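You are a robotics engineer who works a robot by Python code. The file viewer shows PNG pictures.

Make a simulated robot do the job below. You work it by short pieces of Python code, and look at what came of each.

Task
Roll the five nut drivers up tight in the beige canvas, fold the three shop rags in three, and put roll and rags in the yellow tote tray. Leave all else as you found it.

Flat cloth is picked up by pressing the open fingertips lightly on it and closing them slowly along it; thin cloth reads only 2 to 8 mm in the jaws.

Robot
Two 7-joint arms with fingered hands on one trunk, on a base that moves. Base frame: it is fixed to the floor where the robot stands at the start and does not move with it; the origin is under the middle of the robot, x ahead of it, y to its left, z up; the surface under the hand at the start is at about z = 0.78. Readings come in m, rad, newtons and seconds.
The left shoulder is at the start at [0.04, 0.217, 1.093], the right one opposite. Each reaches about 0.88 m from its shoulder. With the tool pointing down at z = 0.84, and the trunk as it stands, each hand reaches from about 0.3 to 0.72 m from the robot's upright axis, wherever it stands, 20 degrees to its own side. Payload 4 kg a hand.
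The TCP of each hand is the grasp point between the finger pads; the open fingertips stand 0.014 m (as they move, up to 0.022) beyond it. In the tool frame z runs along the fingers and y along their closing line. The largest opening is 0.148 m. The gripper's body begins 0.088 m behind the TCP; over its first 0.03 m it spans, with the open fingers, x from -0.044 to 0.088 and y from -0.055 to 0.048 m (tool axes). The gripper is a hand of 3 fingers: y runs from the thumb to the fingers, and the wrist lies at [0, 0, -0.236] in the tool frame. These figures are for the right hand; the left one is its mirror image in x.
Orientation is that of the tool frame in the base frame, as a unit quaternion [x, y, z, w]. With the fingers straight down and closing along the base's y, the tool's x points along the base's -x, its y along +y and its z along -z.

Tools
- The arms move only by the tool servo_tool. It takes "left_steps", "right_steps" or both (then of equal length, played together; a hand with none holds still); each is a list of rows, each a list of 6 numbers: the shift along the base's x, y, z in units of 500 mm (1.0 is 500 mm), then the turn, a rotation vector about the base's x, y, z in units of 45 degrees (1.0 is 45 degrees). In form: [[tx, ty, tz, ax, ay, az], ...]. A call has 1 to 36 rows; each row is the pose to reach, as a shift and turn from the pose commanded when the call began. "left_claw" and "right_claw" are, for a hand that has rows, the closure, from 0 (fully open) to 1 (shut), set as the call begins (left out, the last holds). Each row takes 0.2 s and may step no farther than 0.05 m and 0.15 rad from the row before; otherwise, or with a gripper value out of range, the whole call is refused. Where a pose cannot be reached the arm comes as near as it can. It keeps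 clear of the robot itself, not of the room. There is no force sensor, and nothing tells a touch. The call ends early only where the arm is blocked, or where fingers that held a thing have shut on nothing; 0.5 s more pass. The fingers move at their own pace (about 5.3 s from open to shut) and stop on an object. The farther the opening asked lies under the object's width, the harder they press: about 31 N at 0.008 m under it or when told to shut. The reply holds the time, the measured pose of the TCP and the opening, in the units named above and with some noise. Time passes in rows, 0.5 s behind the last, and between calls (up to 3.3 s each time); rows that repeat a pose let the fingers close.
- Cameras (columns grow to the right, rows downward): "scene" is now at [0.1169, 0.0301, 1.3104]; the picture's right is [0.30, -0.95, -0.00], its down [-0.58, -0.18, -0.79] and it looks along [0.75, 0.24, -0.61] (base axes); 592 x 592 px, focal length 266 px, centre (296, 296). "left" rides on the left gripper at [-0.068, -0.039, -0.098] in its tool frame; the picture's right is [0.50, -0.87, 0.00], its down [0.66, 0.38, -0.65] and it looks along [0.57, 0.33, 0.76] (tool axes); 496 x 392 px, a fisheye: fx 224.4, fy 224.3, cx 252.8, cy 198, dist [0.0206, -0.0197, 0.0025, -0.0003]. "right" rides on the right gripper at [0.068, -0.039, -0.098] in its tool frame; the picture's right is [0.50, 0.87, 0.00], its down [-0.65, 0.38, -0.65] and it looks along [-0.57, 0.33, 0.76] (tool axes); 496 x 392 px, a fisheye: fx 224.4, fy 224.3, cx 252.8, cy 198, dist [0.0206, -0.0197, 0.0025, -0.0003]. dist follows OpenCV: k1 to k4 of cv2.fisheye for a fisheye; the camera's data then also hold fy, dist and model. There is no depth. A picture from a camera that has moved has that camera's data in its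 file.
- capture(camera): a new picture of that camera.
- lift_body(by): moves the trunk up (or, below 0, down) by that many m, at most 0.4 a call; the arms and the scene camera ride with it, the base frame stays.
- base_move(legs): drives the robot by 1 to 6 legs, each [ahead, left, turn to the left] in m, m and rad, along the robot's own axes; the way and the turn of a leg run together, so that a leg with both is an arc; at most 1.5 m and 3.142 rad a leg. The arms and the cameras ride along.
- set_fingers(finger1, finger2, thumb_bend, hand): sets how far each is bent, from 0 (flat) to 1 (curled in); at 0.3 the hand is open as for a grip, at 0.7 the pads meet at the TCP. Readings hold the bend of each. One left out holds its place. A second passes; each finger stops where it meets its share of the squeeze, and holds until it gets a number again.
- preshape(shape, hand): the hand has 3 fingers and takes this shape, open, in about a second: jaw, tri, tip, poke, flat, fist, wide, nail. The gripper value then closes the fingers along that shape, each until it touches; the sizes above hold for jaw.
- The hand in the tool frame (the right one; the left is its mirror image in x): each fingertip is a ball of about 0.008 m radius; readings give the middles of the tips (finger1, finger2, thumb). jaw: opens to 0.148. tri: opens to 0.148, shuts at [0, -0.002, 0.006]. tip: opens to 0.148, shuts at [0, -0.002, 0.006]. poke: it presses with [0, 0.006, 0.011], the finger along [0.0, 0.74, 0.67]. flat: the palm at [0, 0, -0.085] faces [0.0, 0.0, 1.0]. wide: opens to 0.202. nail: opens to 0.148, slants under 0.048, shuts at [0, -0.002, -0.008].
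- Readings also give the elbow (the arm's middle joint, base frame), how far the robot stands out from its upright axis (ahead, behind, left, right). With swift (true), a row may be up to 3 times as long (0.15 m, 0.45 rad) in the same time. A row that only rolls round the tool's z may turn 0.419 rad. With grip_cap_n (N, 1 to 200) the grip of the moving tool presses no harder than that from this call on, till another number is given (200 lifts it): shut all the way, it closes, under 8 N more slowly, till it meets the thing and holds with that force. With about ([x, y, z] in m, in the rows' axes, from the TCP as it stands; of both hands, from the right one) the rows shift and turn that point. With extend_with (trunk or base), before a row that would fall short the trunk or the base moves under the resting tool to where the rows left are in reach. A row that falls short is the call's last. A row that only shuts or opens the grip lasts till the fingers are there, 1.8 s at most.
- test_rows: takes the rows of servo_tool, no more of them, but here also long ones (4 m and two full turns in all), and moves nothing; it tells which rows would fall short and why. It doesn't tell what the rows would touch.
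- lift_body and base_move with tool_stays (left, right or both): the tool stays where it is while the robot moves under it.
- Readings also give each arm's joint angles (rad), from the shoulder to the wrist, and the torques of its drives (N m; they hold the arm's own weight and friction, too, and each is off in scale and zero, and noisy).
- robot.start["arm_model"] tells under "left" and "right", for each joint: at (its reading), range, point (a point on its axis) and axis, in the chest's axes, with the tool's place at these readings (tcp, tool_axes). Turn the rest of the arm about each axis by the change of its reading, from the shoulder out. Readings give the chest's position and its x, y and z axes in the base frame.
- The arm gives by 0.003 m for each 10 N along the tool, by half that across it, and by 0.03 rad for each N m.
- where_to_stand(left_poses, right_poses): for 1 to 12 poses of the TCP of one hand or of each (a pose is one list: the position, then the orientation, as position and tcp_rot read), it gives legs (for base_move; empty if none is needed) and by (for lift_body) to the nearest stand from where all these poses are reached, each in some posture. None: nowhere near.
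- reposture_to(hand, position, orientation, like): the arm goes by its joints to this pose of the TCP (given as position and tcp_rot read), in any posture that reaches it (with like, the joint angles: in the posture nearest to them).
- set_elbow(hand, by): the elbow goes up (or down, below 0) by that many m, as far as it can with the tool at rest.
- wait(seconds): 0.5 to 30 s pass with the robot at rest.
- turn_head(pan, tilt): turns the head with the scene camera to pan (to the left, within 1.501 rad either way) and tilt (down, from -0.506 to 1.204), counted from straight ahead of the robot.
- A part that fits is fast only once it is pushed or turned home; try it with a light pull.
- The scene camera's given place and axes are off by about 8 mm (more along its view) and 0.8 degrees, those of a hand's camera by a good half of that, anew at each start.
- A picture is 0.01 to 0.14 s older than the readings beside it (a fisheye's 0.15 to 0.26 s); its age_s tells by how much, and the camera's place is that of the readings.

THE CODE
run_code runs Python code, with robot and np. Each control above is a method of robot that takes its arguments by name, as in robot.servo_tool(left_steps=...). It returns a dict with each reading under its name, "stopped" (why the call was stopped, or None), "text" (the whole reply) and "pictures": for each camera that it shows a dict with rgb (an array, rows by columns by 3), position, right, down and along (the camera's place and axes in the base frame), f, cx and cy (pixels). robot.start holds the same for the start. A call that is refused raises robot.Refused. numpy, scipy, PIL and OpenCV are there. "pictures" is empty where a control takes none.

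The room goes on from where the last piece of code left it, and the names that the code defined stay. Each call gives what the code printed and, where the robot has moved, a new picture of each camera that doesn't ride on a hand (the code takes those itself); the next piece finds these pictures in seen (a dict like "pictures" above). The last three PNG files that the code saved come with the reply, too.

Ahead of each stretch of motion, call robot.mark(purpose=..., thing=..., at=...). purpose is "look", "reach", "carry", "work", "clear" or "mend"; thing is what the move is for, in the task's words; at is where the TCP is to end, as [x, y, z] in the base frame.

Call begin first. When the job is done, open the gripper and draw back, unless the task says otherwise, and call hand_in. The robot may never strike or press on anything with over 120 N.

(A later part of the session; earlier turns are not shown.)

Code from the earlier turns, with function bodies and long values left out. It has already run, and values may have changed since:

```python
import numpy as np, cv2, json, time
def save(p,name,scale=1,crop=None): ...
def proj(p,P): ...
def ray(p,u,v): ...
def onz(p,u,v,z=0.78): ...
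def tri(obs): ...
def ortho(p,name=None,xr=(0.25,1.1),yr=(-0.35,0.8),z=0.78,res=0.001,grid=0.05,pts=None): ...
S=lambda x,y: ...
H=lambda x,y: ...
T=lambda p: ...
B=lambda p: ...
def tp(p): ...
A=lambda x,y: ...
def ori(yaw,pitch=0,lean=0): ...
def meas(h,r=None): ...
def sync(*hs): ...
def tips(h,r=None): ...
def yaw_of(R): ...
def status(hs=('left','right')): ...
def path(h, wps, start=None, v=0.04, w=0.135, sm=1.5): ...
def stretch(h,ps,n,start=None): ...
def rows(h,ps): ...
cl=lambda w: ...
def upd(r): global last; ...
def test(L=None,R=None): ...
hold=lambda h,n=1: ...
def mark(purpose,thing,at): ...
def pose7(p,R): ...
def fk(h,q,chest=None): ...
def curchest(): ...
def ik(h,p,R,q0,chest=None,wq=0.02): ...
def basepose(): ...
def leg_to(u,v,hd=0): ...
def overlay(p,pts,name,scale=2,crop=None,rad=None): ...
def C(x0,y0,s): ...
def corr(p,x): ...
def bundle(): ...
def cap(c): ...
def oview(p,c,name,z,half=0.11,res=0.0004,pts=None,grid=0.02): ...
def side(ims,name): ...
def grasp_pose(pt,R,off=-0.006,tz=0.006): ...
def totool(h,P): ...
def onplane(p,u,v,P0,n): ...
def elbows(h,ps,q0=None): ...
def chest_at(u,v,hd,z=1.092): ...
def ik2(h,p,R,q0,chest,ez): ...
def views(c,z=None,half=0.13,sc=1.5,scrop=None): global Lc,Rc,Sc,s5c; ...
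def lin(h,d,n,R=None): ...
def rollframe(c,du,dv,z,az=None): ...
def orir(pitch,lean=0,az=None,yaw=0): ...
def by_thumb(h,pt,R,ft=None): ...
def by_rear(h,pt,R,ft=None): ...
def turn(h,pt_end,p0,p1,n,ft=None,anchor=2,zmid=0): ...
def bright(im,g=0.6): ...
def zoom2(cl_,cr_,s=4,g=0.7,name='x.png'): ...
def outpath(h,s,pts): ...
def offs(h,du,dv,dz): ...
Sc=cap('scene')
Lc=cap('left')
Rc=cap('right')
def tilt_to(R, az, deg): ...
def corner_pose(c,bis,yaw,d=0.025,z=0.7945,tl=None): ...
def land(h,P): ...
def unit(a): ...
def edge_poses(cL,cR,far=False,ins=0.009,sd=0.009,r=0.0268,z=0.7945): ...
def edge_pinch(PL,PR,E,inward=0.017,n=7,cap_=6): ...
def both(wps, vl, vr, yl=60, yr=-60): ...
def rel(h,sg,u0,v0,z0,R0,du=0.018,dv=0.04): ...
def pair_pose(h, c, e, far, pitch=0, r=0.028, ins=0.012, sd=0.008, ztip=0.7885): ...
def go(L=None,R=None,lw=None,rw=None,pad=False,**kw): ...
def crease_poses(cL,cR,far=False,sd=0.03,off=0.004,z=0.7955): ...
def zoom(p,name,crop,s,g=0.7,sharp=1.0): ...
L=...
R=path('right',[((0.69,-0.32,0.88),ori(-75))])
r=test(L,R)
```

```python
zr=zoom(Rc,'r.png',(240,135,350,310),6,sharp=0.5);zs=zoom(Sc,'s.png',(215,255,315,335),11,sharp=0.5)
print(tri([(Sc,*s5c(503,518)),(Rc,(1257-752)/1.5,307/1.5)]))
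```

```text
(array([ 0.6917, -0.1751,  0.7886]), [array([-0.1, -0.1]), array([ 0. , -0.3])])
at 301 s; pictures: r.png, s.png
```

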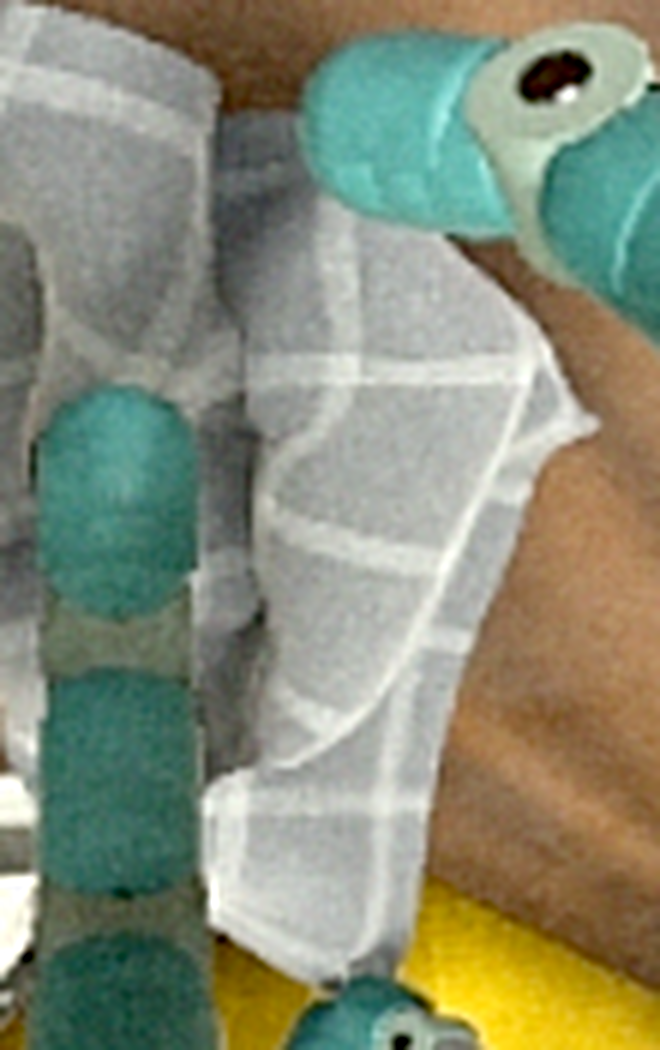

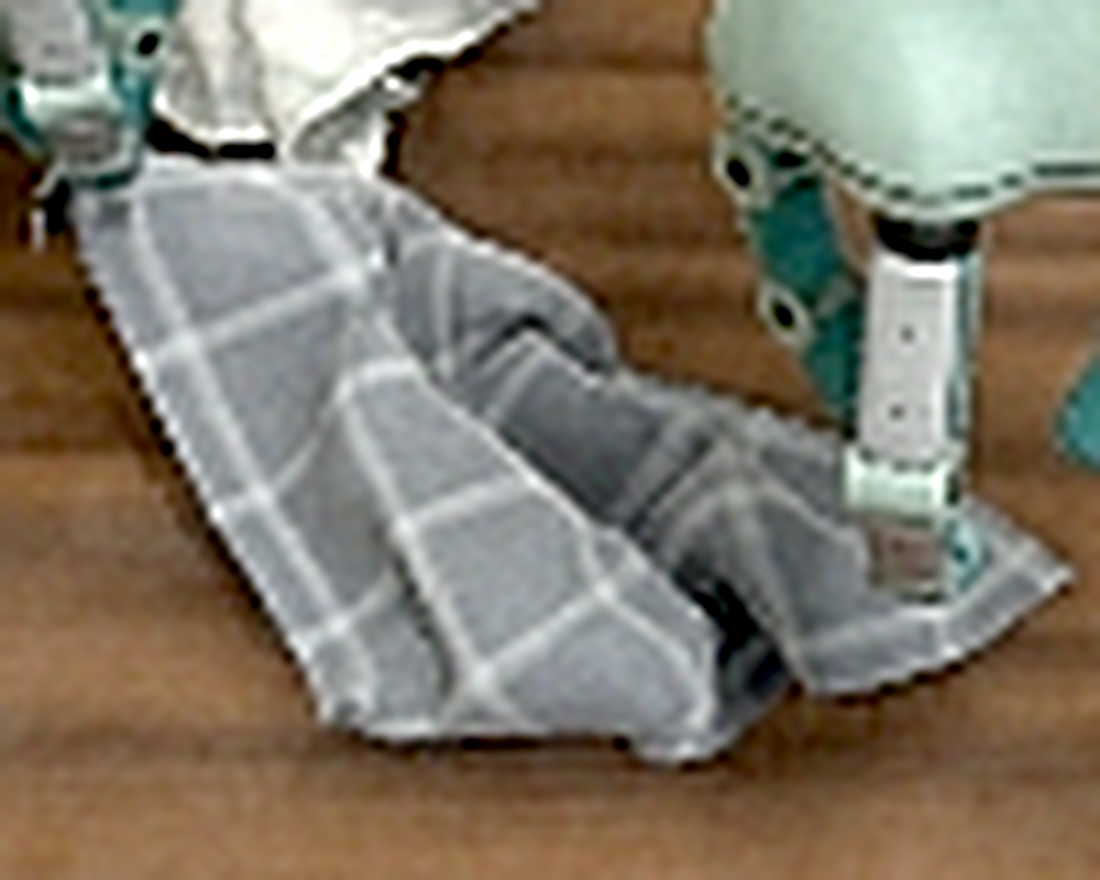

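```python
RL2=tilt_to(ori(-70),-105,25)
PR=(np.array([0.72,-0.18,0.7945]),ori(-75))
L=path('left',[((0.805,-0.105,0.872),RL2)])
R=path('right',[((0.70,-0.26,0.865),ori(-75)),(PR[0]+[-0.003,0,0.04],PR[1],0.03)])
r=test(L,R)
if 'every row' in r['text']:
    go(L,R,rw=0.038);status();views([0.74,-0.2])
    oview(Rc,(0.72,-0.19),'o.png',0.786,half=0.07,res=0.0002,pts=land('right',PR))
```

```text
every row is in reach
left fingertips at the last pose, as now bent (base frame): [[0.781, 0.235, 0.862], [0.771, 0.225, 0.866], [0.781, 0.226, 0.867]]
right fingertips at the last pose, as now bent (base frame): [[0.701, 0.123, 0.829], [0.738, 0.153, 0.829], [0.746, 0.105, 0.829]]
left p [ 0.806  -0.104   0.8716] err [ 1.   1.  -0.4] rerr [-0.4 -0.4  0.1] yaw -67 z [-0.1  -0.41 -0.9 ] w 0.0 elb [0.549 0.024 1.12 ]
    q [1.682, 0.374, -2.016, 0.635, -1.272, 1.737, -1.604] tq [19.41, 0.92, 4.67, -3.14, -0.08, 0.12, 0.04] bend [0.68, 0.68, 0.7]
    tips [[0.8094, -0.1014, 0.861], [0.7962, -0.1061, 0.8646], [0.8062, -0.1108, 0.8653]]
right p [ 0.7174 -0.1789  0.8351] err [0.4 1.1 0.6] rerr [ 0.   0.1 -0.1] yaw -75 z [-0.  0. -1.] w 0.0371 elb [ 0.545 -0.404  1.088]
    q [1.562, -0.232, -1.635, 0.812, -2.115, 1.836, 1.77] tq [20.4, 0.64, 5.3, 0.0, 0.01, -0.16, -0.07] bend [0.6, 0.6, 0.6]
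    tips [[0.6913, -0.1713, 0.8282], [0.736, -0.1604, 0.8289], [0.7244, -0.2055, 0.8299]]
t 304.1 stopped None chest [ 0.163 -0.297  1.093]
at 304 s; pictures: scene, h.png, s.png, o.png
```

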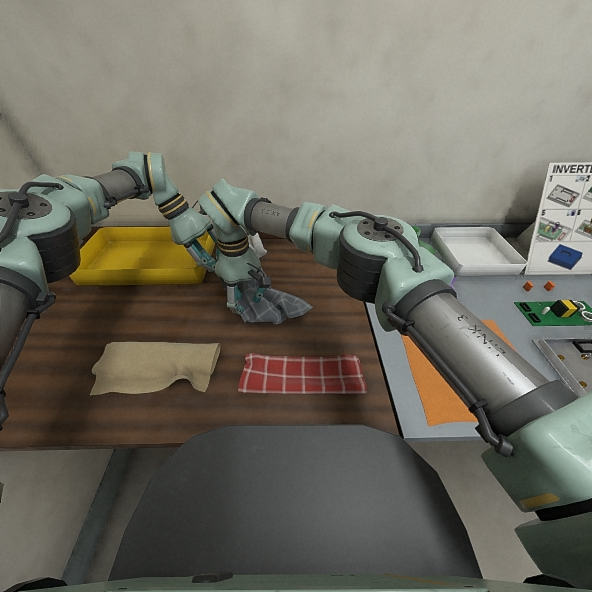

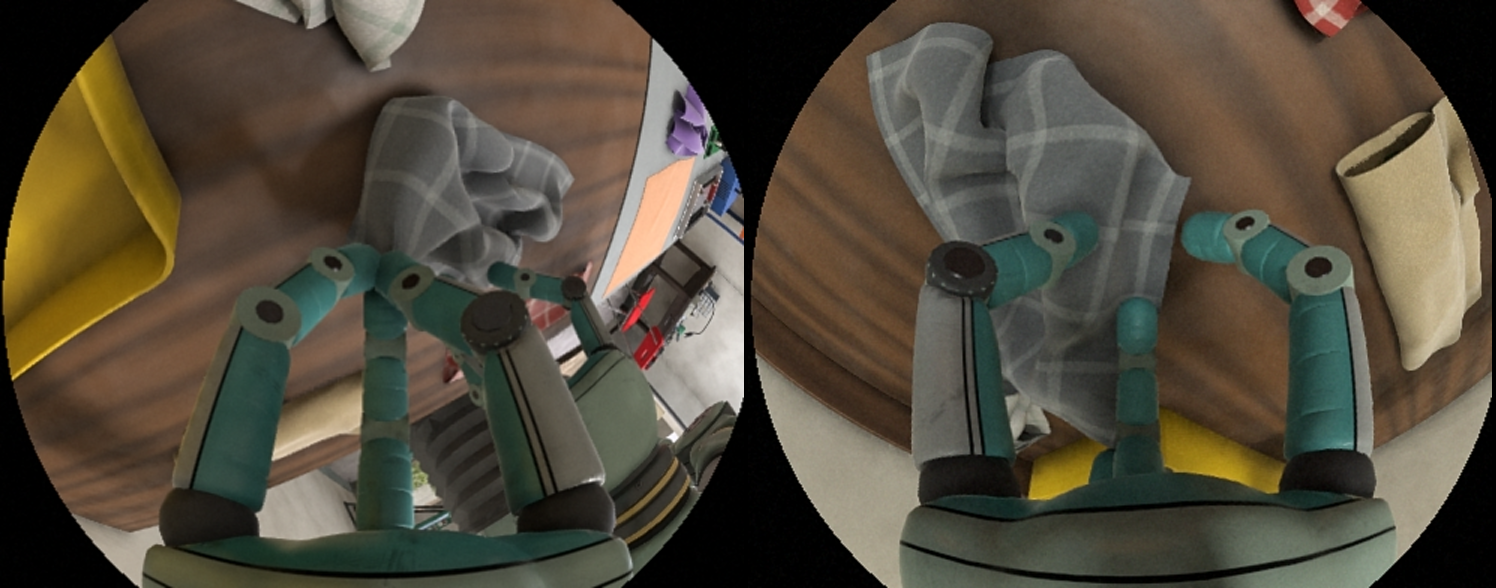

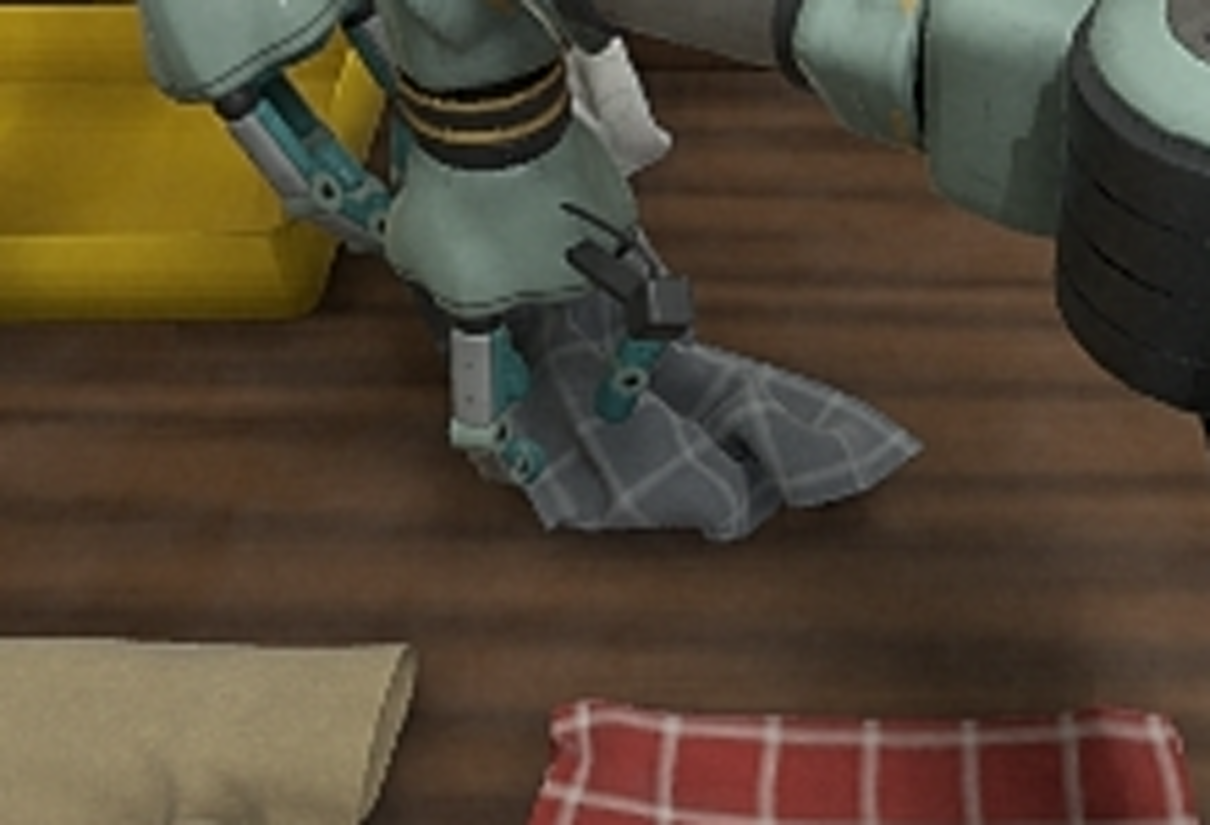

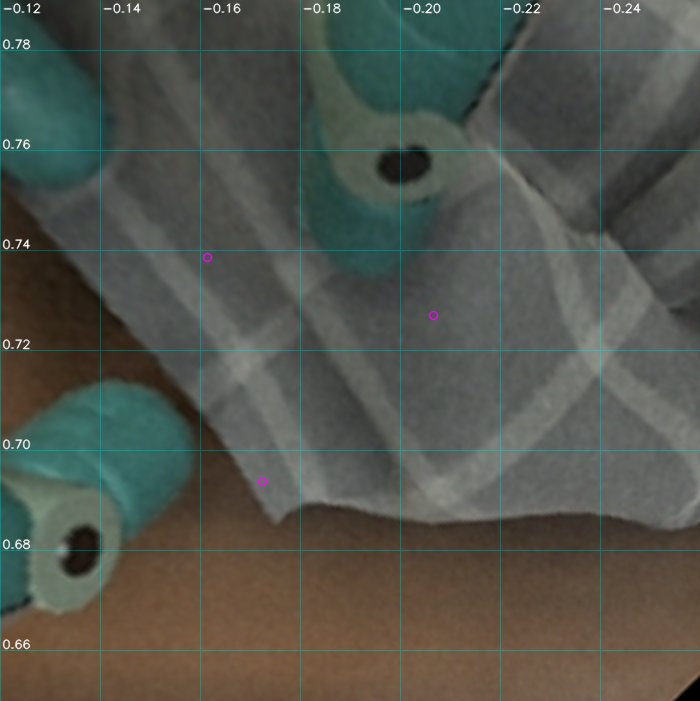

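```python
PR=(PR[0]+[-0.004,0.002,0],PR[1])
go(R=path('right',[(PR[0],PR[1],0.016)]));status(['right'])
go(R=hold('right'),rw=0,grip_cap_n=6);status(['right'])
mark('work','grey shop rag',[0.64,-0.40,1.04])
go(R=path('right',[(PR[0]+[0,0,0.006],None,0.005),(PR[0]+[-0.005,-0.015,0.045],ori(-68),0.018)]))
status();views([0.74,-0.2])
```

```text
right p [ 0.7171 -0.1775  0.7966] err [1.1 0.5 2.1] rerr [-0.1  0.1 -0.3] yaw -75 z [-0. -0. -1.] w 0.0371 elb [ 0.542 -0.399  1.064]
    q [1.492, -0.248, -1.651, 0.777, -2.135, 1.773, 1.785] tq [17.55, -1.21, 3.7, -0.3, 0.16, -0.23, -0.12] bend [0.6, 0.6, 0.6]
    tips [[0.6909, -0.1698, 0.7896], [0.7357, -0.1591, 0.7903], [0.724, -0.2042, 0.7914]]
t 305.4 stopped None chest [ 0.163 -0.297  1.093]
right p [ 0.7167 -0.1767  0.7975] err [0.7 1.3 3. ] rerr [ 0.   0.1 -0.1] yaw -75 z [-0.  0. -1.] w 0.0032 elb [ 0.542 -0.398  1.064]
    q [1.492, -0.25, -1.651, 0.775, -2.133, 1.773, 1.782] tq [16.61, 0.35, 3.6, -0.43, -0.04, -0.06, -0.15] bend [0.67, 0.69, 0.7]
    tips [[0.7025, -0.1736, 0.7911], [0.7227, -0.1692, 0.79], [0.7191, -0.1847, 0.7913]]
t 307.5 stopped None chest [ 0.163 -0.297  1.093]
left p [ 0.8059 -0.1041  0.8715] err [ 0.9  0.9 -0.5] rerr [-0.4 -0.4  0.1] yaw -67 z [-0.1  -0.41 -0.9 ] w 0.0 elb [0.548 0.024 1.12 ]
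    q [1.682, 0.374, -2.014, 0.637, -1.272, 1.735, -1.602] tq [19.2, 0.73, 4.97, -3.05, -0.08, 0.15, 0.0] bend [0.68, 0.68, 0.7]
    tips [[0.8094, -0.1013, 0.8599], [0.7961, -0.1062, 0.8645], [0.8062, -0.1109, 0.8652]]
right p [ 0.711  -0.1918  0.8404] err [-0.   1.2  0.9] rerr [-0.3  0.2  0.2] yaw -68 z [-0.   -0.01 -1.  ] w 0.0022 elb [ 0.551 -0.425  1.094]
    q [1.58, -0.175, -1.648, 0.923, -2.096, 1.833, 1.698] tq [20.59, 0.58, 5.51, -0.5, 0.18, -0.01, -0.13] bend [0.71, 0.7, 0.7]
    tips [[0.7035, -0.1894, 0.8361], [0.7158, -0.1855, 0.8345], [0.7144, -0.1995, 0.8342]]
t 309.3 stopped None chest [ 0.163 -0.297  1.093]
at 309 s; pictures: scene, h.png, s.png
```

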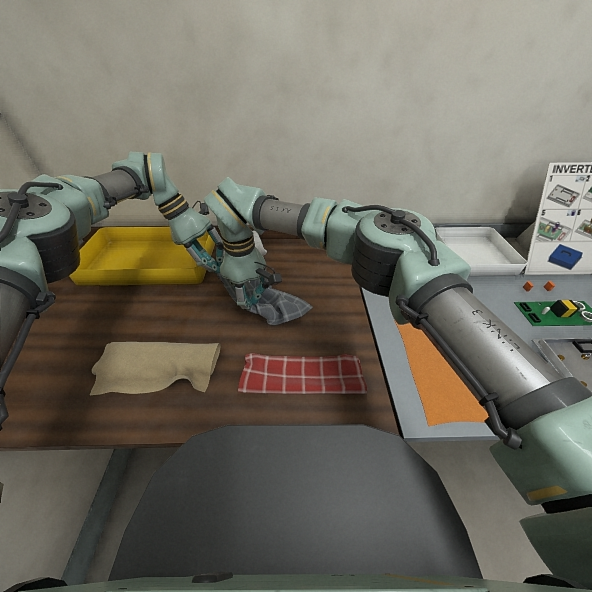

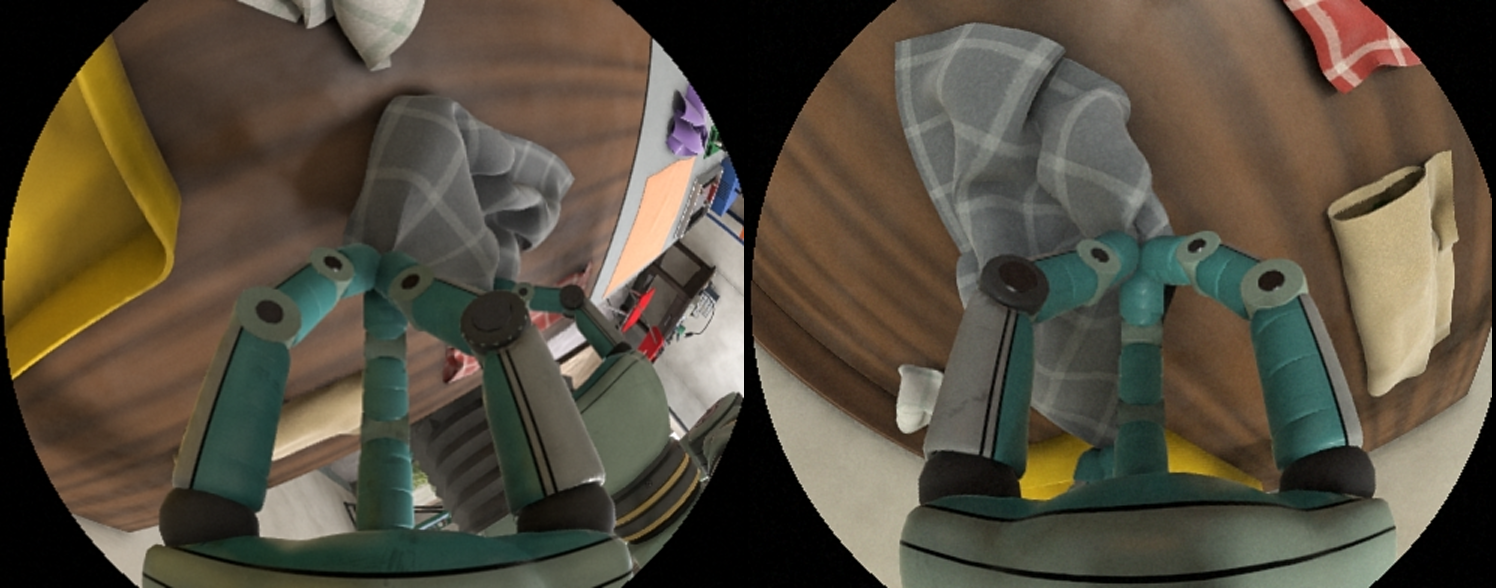

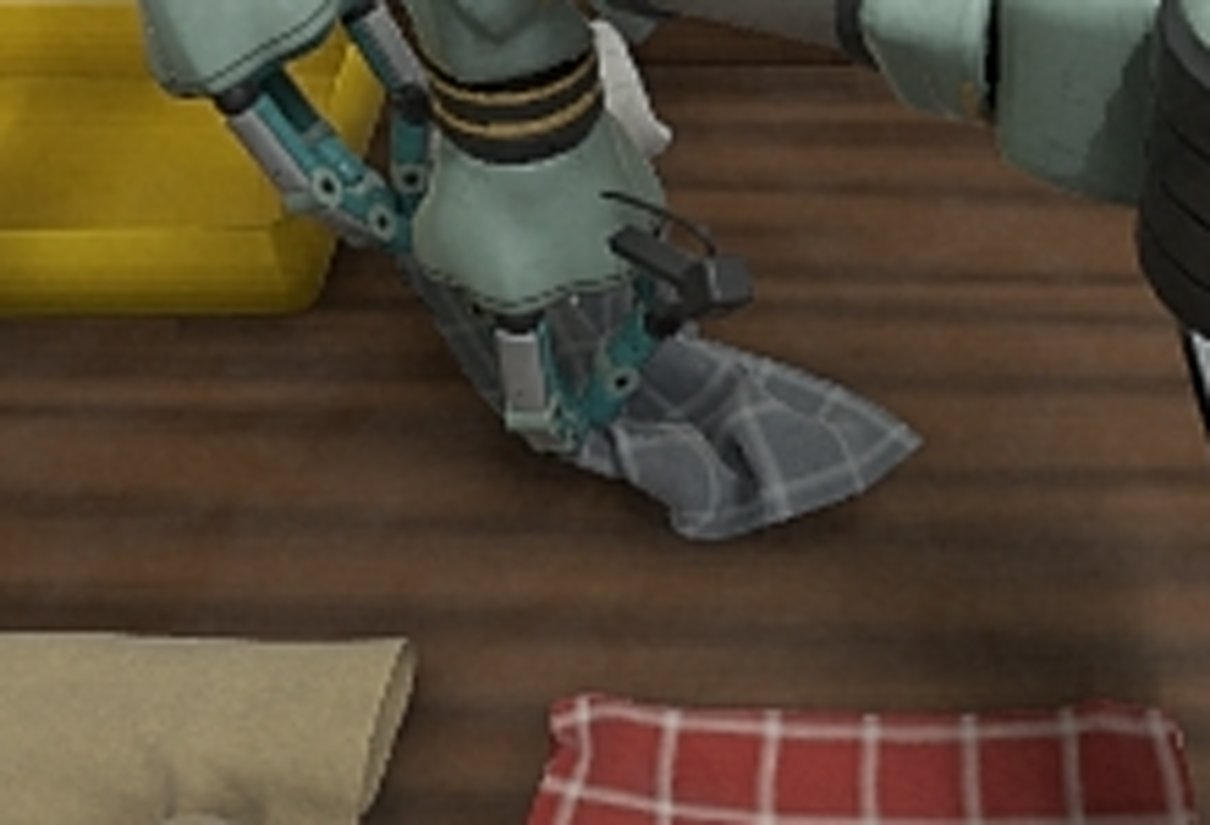

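```python
VC=-0.32;vl,vr=VC+0.071,VC-0.071
L=path('left',[((0.81,-0.17,0.95),tilt_to(ori(-35),-60,15),0.032),((0.84,vl,1.05),ori(7,22),0.032)])
R=path('right',[((0.755,-0.292,0.94),ori(-45,8),0.032),((0.84,vr,1.05),ori(-21,22),0.032)])
n=max(len(L),len(R));L=stretch('left',L,n);R=stretch('right',R,n)
print([round(float(np.linalg.norm(a[0]-b[0])),3) for a,b in zip(L,R)])
# keep the gap between the hands steady
for i in range(n):
    d=L[i][0]-R[i][0];m=(L[i][0]+R[i][0])/2;g=0.133+(0.142-0.133)*(i+1)/n
    L[i]=(m+unit(d)*g/2,L[i][1]);R[i]=(m-unit(d)*g/2,R[i][1])
r=test(L,R)
if 'every row' in r['text']:
    go(L,R);status();views([0.84,VC],z=0.92)
```

```text
[0.132, 0.131, 0.13, 0.131, 0.132, 0.133, 0.133, 0.134, 0.136, 0.138, 0.141, 0.142]
every row is in reach
left fingertips at the last pose, as now bent (base frame): [[0.865, 0.118, 1.04], [0.873, 0.106, 1.042], [0.874, 0.116, 1.045]]
right fingertips at the last pose, as now bent (base frame): [[0.924, -0.022, 1.044], [0.923, -0.009, 1.044], [0.937, -0.015, 1.048]]
left p [ 0.8405 -0.2487  1.0504] err [0.5 0.3 0.4] rerr [0.2 0.  0.1] yaw 8 z [ 0.37  0.   -0.93] w 0.0 elb [ 0.518 -0.087  1.272]
    q [2.129, 0.059, -2.182, 0.958, -1.471, 1.429, 0.469] tq [16.8, 2.03, 4.32, -5.57, -0.59, -0.22, 0.01] bend [0.69, 0.69, 0.7]
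    tips [[0.8393, -0.2423, 1.0414], [0.8406, -0.2572, 1.0416], [0.848, -0.2475, 1.0475]]
right p [ 0.8404 -0.3907  1.0504] err [0.4 0.3 0.4] rerr [-0.3 -0.1 -0.2] yaw -23 z [ 0.38 -0.01 -0.93] w 0.0022 elb [ 0.534 -0.567  1.225]
    q [1.953, 0.216, -1.721, 1.03, -2.032, 1.728, 0.642] tq [19.91, 0.4, 5.84, -1.3, -0.23, -0.47, -0.02] bend [0.71, 0.7, 0.7]
    tips [[0.8357, -0.3945, 1.0439], [0.84, -0.382, 1.0439], [0.8501, -0.3935, 1.0477]]
t 313.2 stopped None chest [ 0.163 -0.299  1.092]
at 313 s; pictures: scene, h.png, s.png
```

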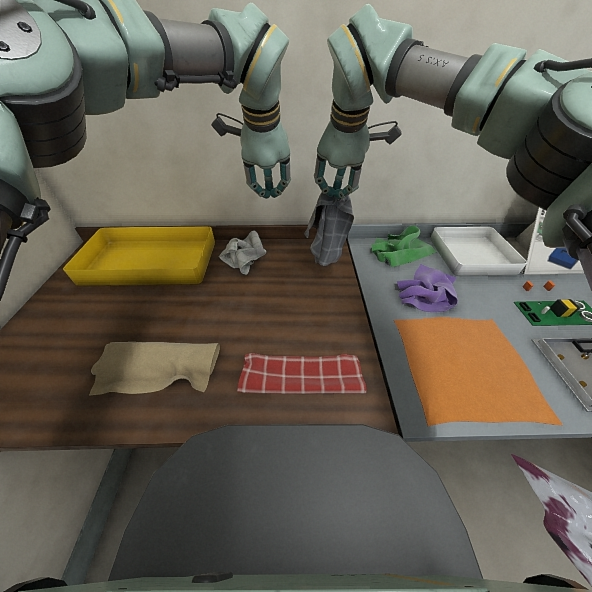

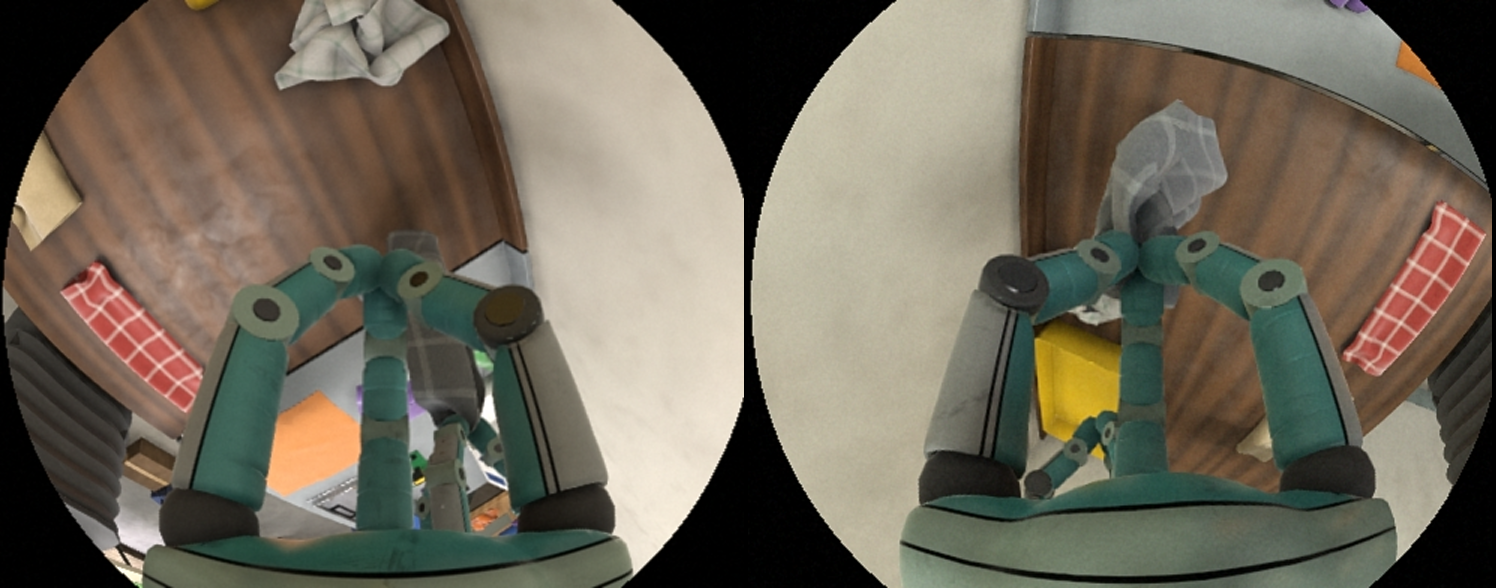

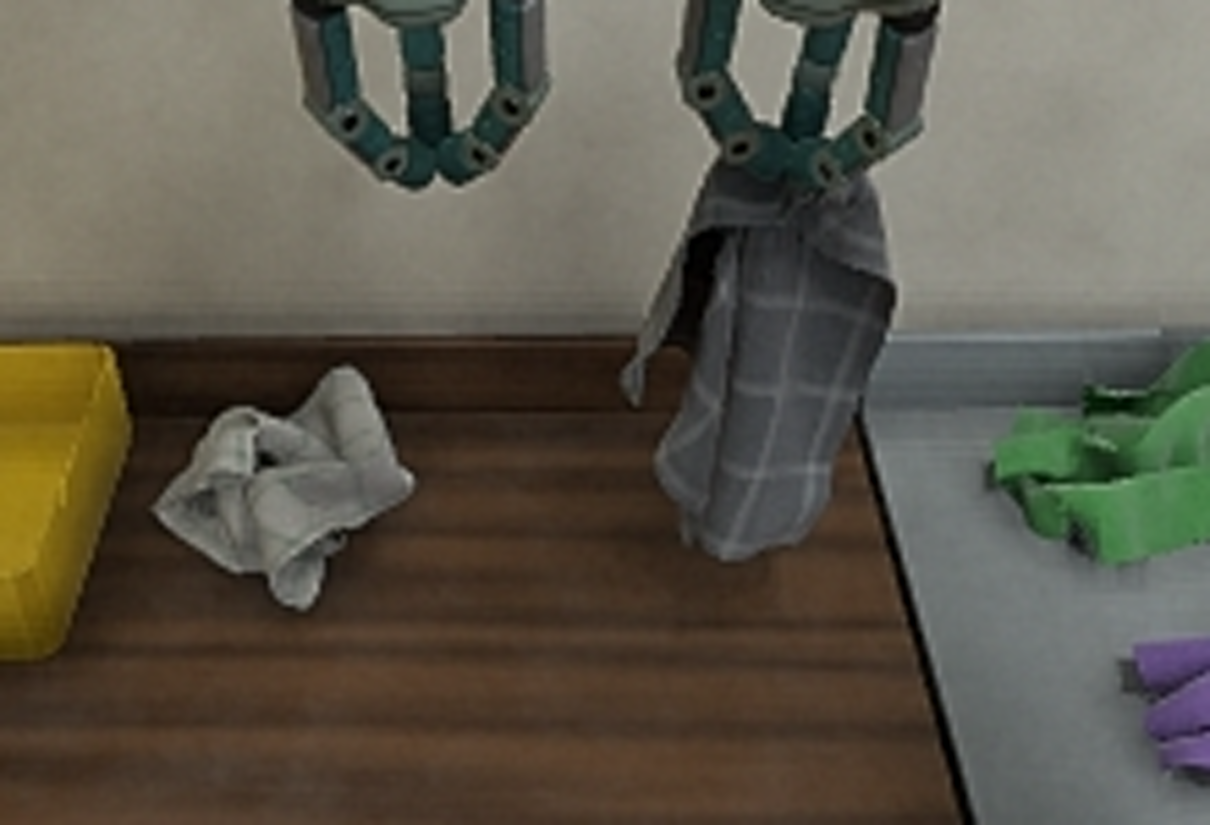

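```python
zl=zoom(Lc,'l.png',(230,135,350,310),6,sharp=0.5);zr=zoom(Rc,'r.png',(210,55,335,230),6,sharp=0.5);zs=zoom(Sc,'s.png',(295,175,375,275),10,sharp=0.5)
```

```text
at 313 s; pictures: l.png, r.png, s.png
```

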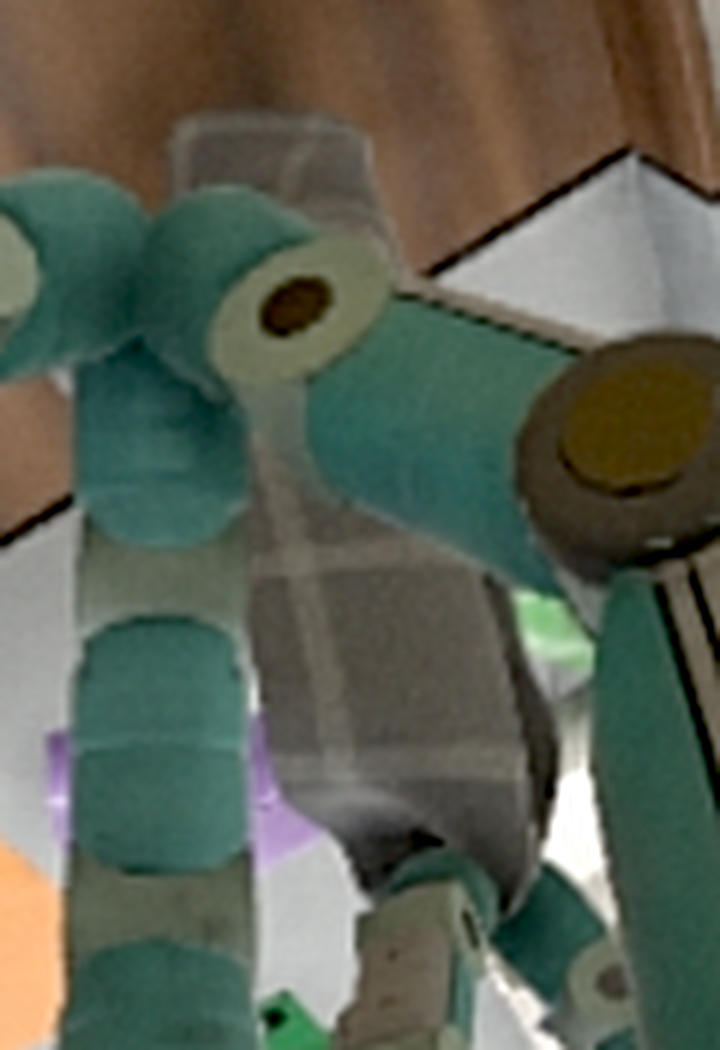

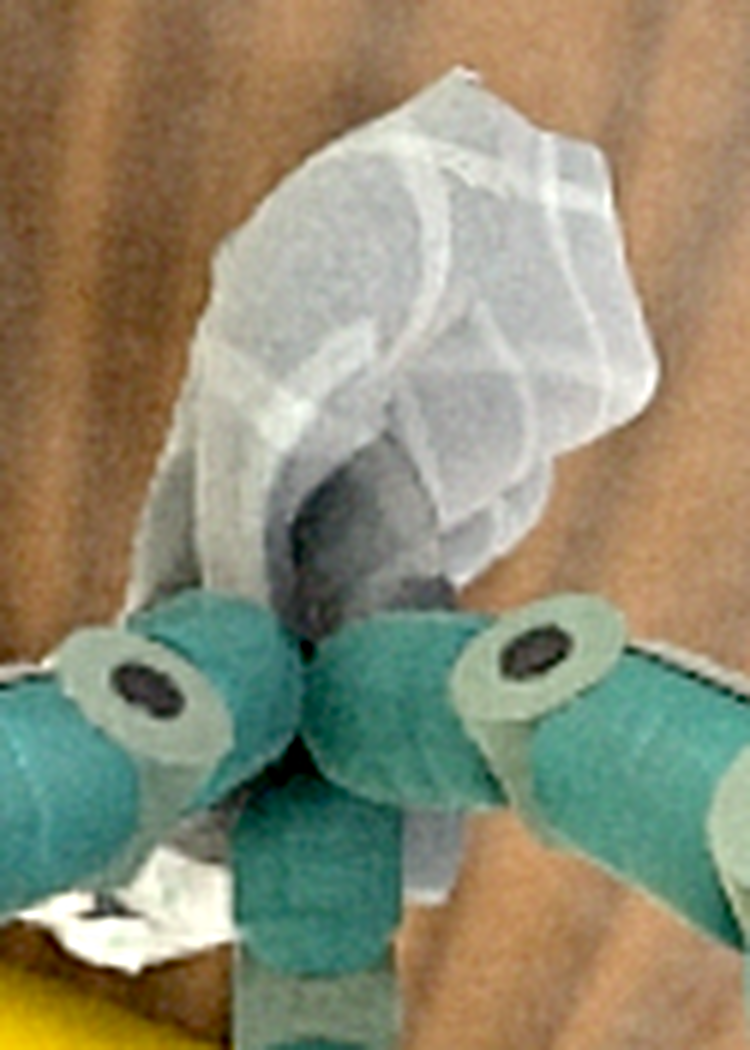

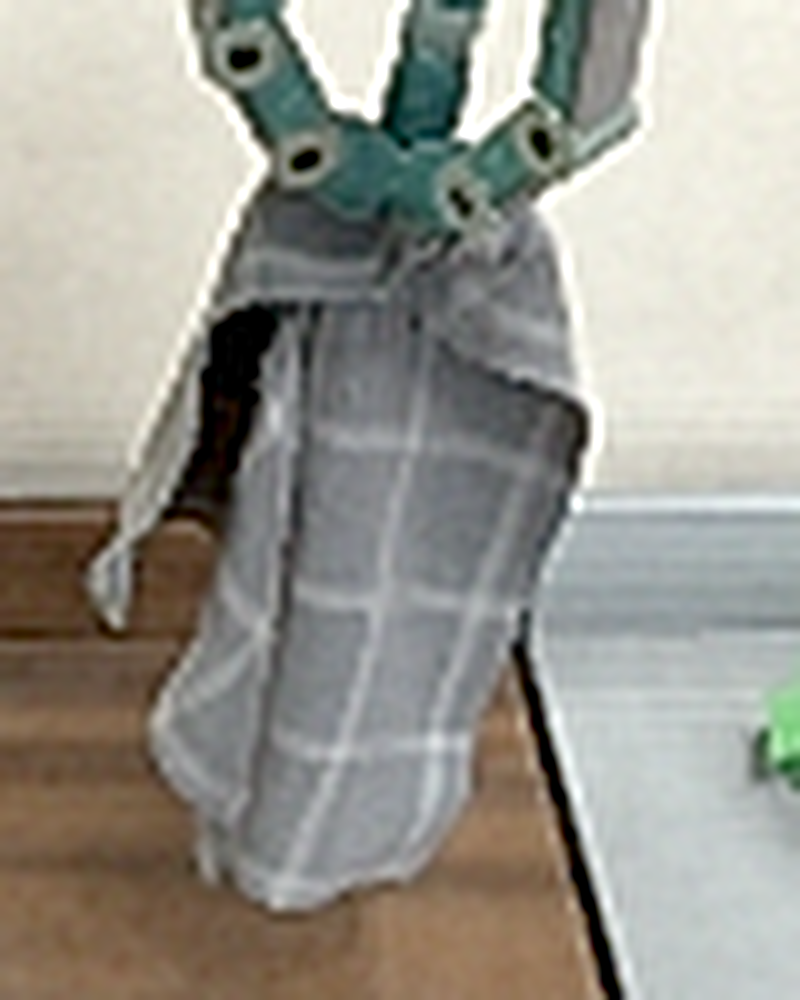

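```python
print('G1',tri([(Sc,*zs(115,628)),(Lc,*zl(178,122))]),tri([(Sc,*zs(115,628)),(Lc,*zl(178,122)),(Rc,*zr(447,900))]))
print('other',tri([(Sc,*zs(85,580)),(Lc,*zl(360,125))]),tri([(Sc,*zs(190,520)),(Lc,*zl(360,125))]))
print('edge mid',tri([(Sc,*zs(205,320)),(Lc,*zl(280,765))]))
print('front bottom',tri([(Sc,*zs(285,910)),(Rc,*zr(655,385))]))
print('right bottom',tri([(Sc,*zs(465,795)),(Rc,*zr(465,70))]),tri([(Sc,*zs(415,875)),(Rc,*zr(600,150))]))
```

```text
G1 (array([ 0.8833, -0.3249,  0.8914]), [array([-2.9,  2. ]), array([5.1, 4.8])]) (array([ 0.8485, -0.3047,  0.9338]), [array([-10.3,  -4.5]), array([-13.6,  19.5]), array([ -7.9, -18.4])])
other (array([ 0.914 , -0.3293,  0.8975]), [array([ 1.5, -1.4]), array([-3.1, -2.5])]) (array([ 0.9215, -0.3463,  0.8992]), [array([-3. ,  2.6]), array([5.6, 5.2])])
edge mid (array([ 0.8262, -0.3497,  1.0188]), [array([ 1.2, -1.8]), array([-3.7, -2.9])])
front bottom (array([ 0.8282, -0.3759,  0.8465]), [array([-0.5, -0.2]), array([ 0.6, -0.7])])
right bottom (array([ 0.8897, -0.433 ,  0.8376]), [array([-0.4, -0.1]), array([ 0.5, -0.7])]) (array([ 0.8574, -0.419 ,  0.833 ]), [array([0.9, 0.3]), array([-1. ,  1.4])])
at 313 s; pictures: none, as the robot has not moved
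```

```python
views([0.84,VC],z=0.92)
zl=zoom(Lc,'l.png',(230,135,350,310),6,sharp=0.5);zs=zoom(Sc,'s.png',(295,175,375,275),10,sharp=0.5)
RA=orir(60,0,-22,30);ax=RA.apply([0,0,1]);print(ax)
G=np.array([0.885,-0.325,0.903])
L=path('left',[((0.80,-0.235,0.99),orir(40,0,-10,20)),(G-ax*0.06,RA),(G,RA,0.02)])
r=test(L=L);print(elbows('left',L)[[len(L)//2,-1]].round(2))
```

```text
[ 0.803  -0.3244 -0.5   ]
every row is in reach
left fingertips at the last pose, as now bent (base frame): [[0.943, 0.065, 0.893], [0.947, 0.054, 0.9], [0.948, 0.065, 0.905]]
[[ 0.55  0.01  1.17  0.    0.    1.82  0.34 -2.04  1.71 -2.79  0.95  1.87]
 [ 0.56 -0.03  1.12  0.    0.    1.69  0.23 -2.03  1.43 -2.81  0.79  1.89]]
at 317 s; pictures: scene, h.png, l.png, s.png
```

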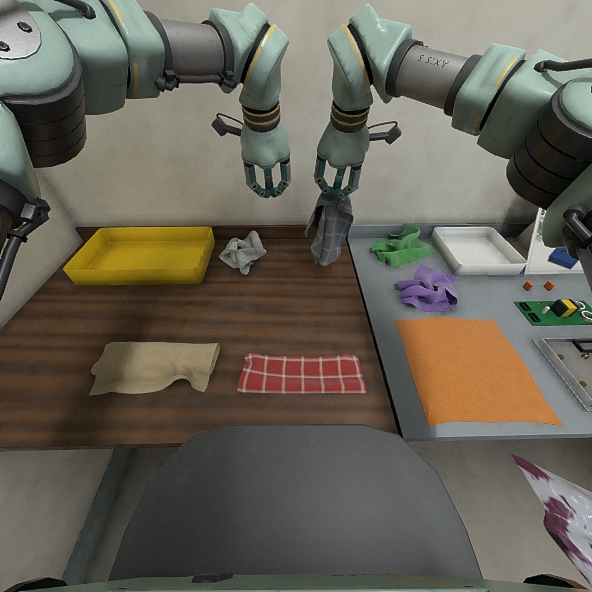

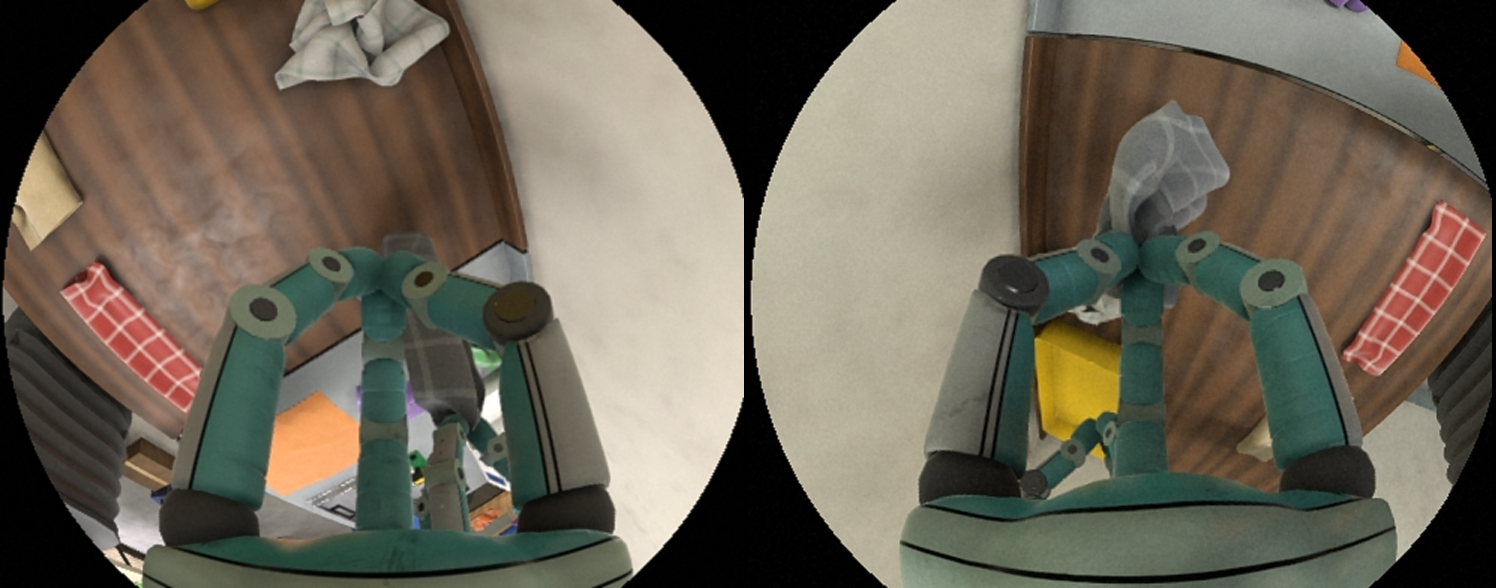

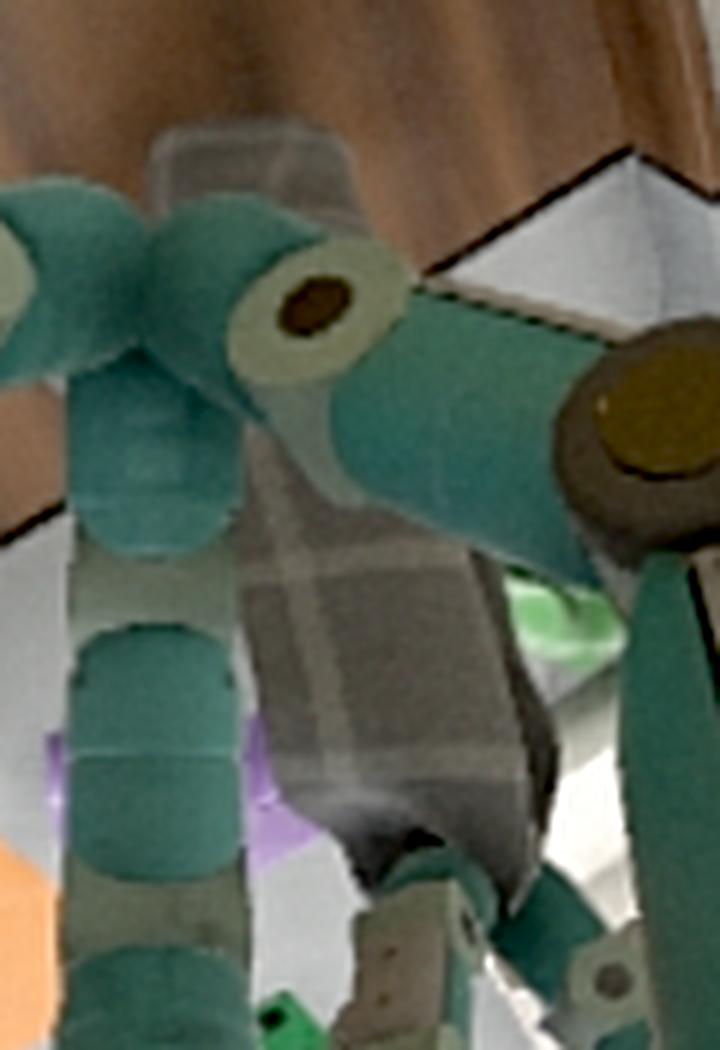

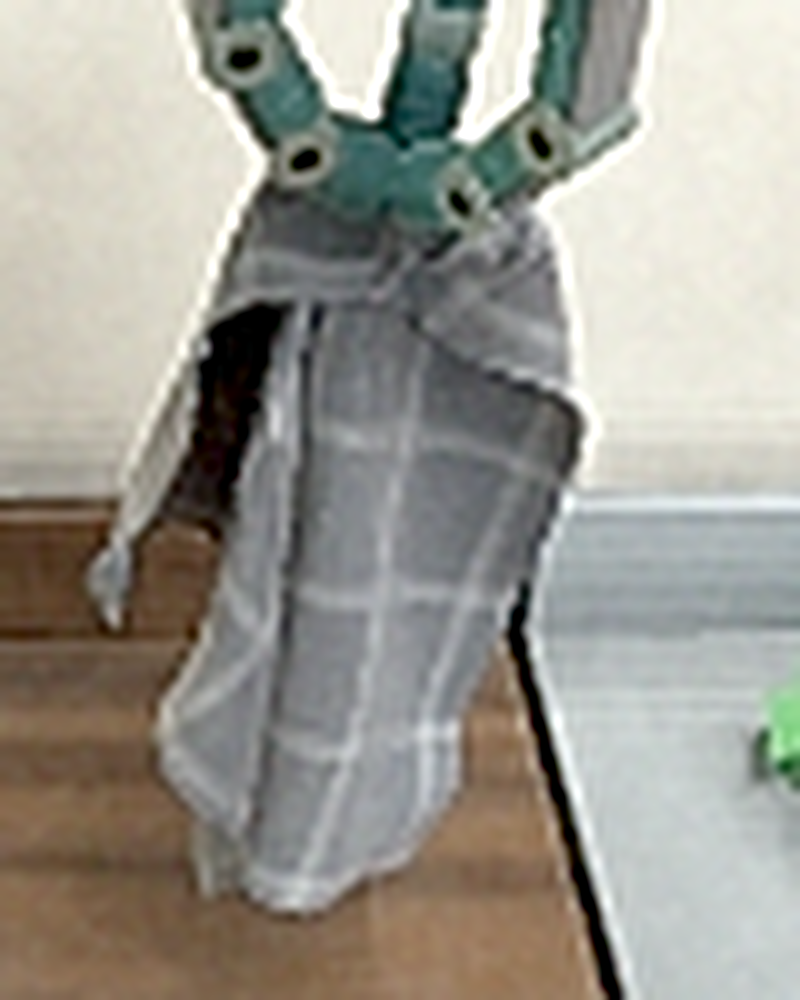

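```python
RA=orir(60,0,-25,30);ax=RA.apply([0,0,1])
L=path('left',[((0.815,-0.235,0.99),orir(40,0,-12,20)),((0.81,-0.265,0.925),RA)])
r=test(L=L)
if 'every row' in r['text']:
    mark('mend','grey shop rag',[0.885,-0.325,0.90])
    go(L=L,lw=0.04);status(['left']);views([0.84,VC],z=0.92)
    save(Lc,'l.png',2.2)
```

```text
left hand would fall short: row 7 (row 7: joint 5 at its end (1 is at the shoulder); short by 0.007 m and 0.035 rad; another posture of the arm reaches the last pose; with extend_with the robot looks for a place from which the rows are in reach)
left fingertips at the last pose, as now bent (base frame): [[0.85, 0.09, 0.915], [0.854, 0.078, 0.922], [0.855, 0.089, 0.927]]
at 317 s; pictures: scene
```

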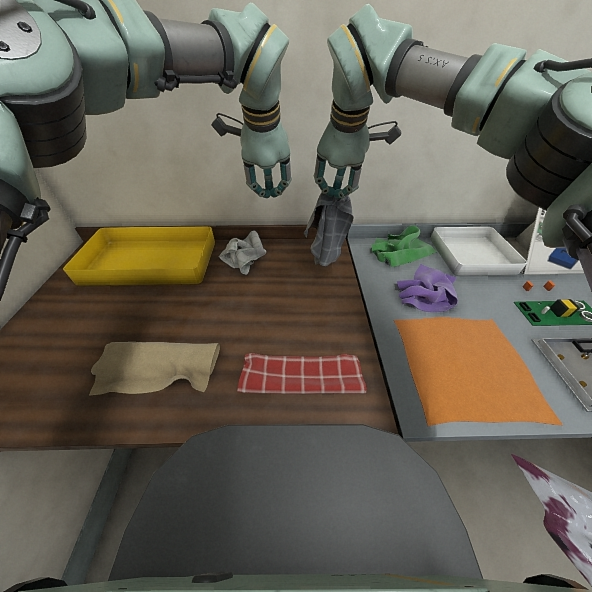

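```python
RA=orir(53,0,-28,30);ax=RA.apply([0,0,1])
L=path('left',[((0.82,-0.24,0.99),orir(38,0,-14,20)),((0.815,-0.265,0.93),RA)])
r=test(L=L)
if 'every row' in r['text']:
    mark('mend','grey shop rag',[0.885,-0.325,0.90])
    go(L=L,lw=0.04);status(['left']);views([0.84,VC],z=0.92)
    save(Lc,'l.png',2.2)
```

```text
every row is in reach
left fingertips at the last pose, as now bent (base frame): [[0.854, 0.092, 0.92], [0.858, 0.08, 0.926], [0.86, 0.091, 0.931]]
left p [ 0.8144 -0.2644  0.9302] err [-0.6  0.6  0.2] rerr [0.1 0.1 0.2] yaw 16 z [ 0.71 -0.37 -0.6 ] w 0.0389 elb [0.526 0.052 1.185]
    q [1.888, 0.452, -2.101, 1.791, -2.62, 0.77, 1.775] tq [14.81, 0.91, 7.56, -3.13, -0.93, -0.1, -0.06] bend [0.59, 0.59, 0.59]
    tips [[0.8122, -0.2479, 0.9073], [0.8053, -0.2909, 0.9264], [0.8377, -0.2612, 0.9459]]
t 318.6 stopped None chest [ 0.163 -0.298  1.092]
at 319 s; pictures: scene, h.png, s.png, l.png
```

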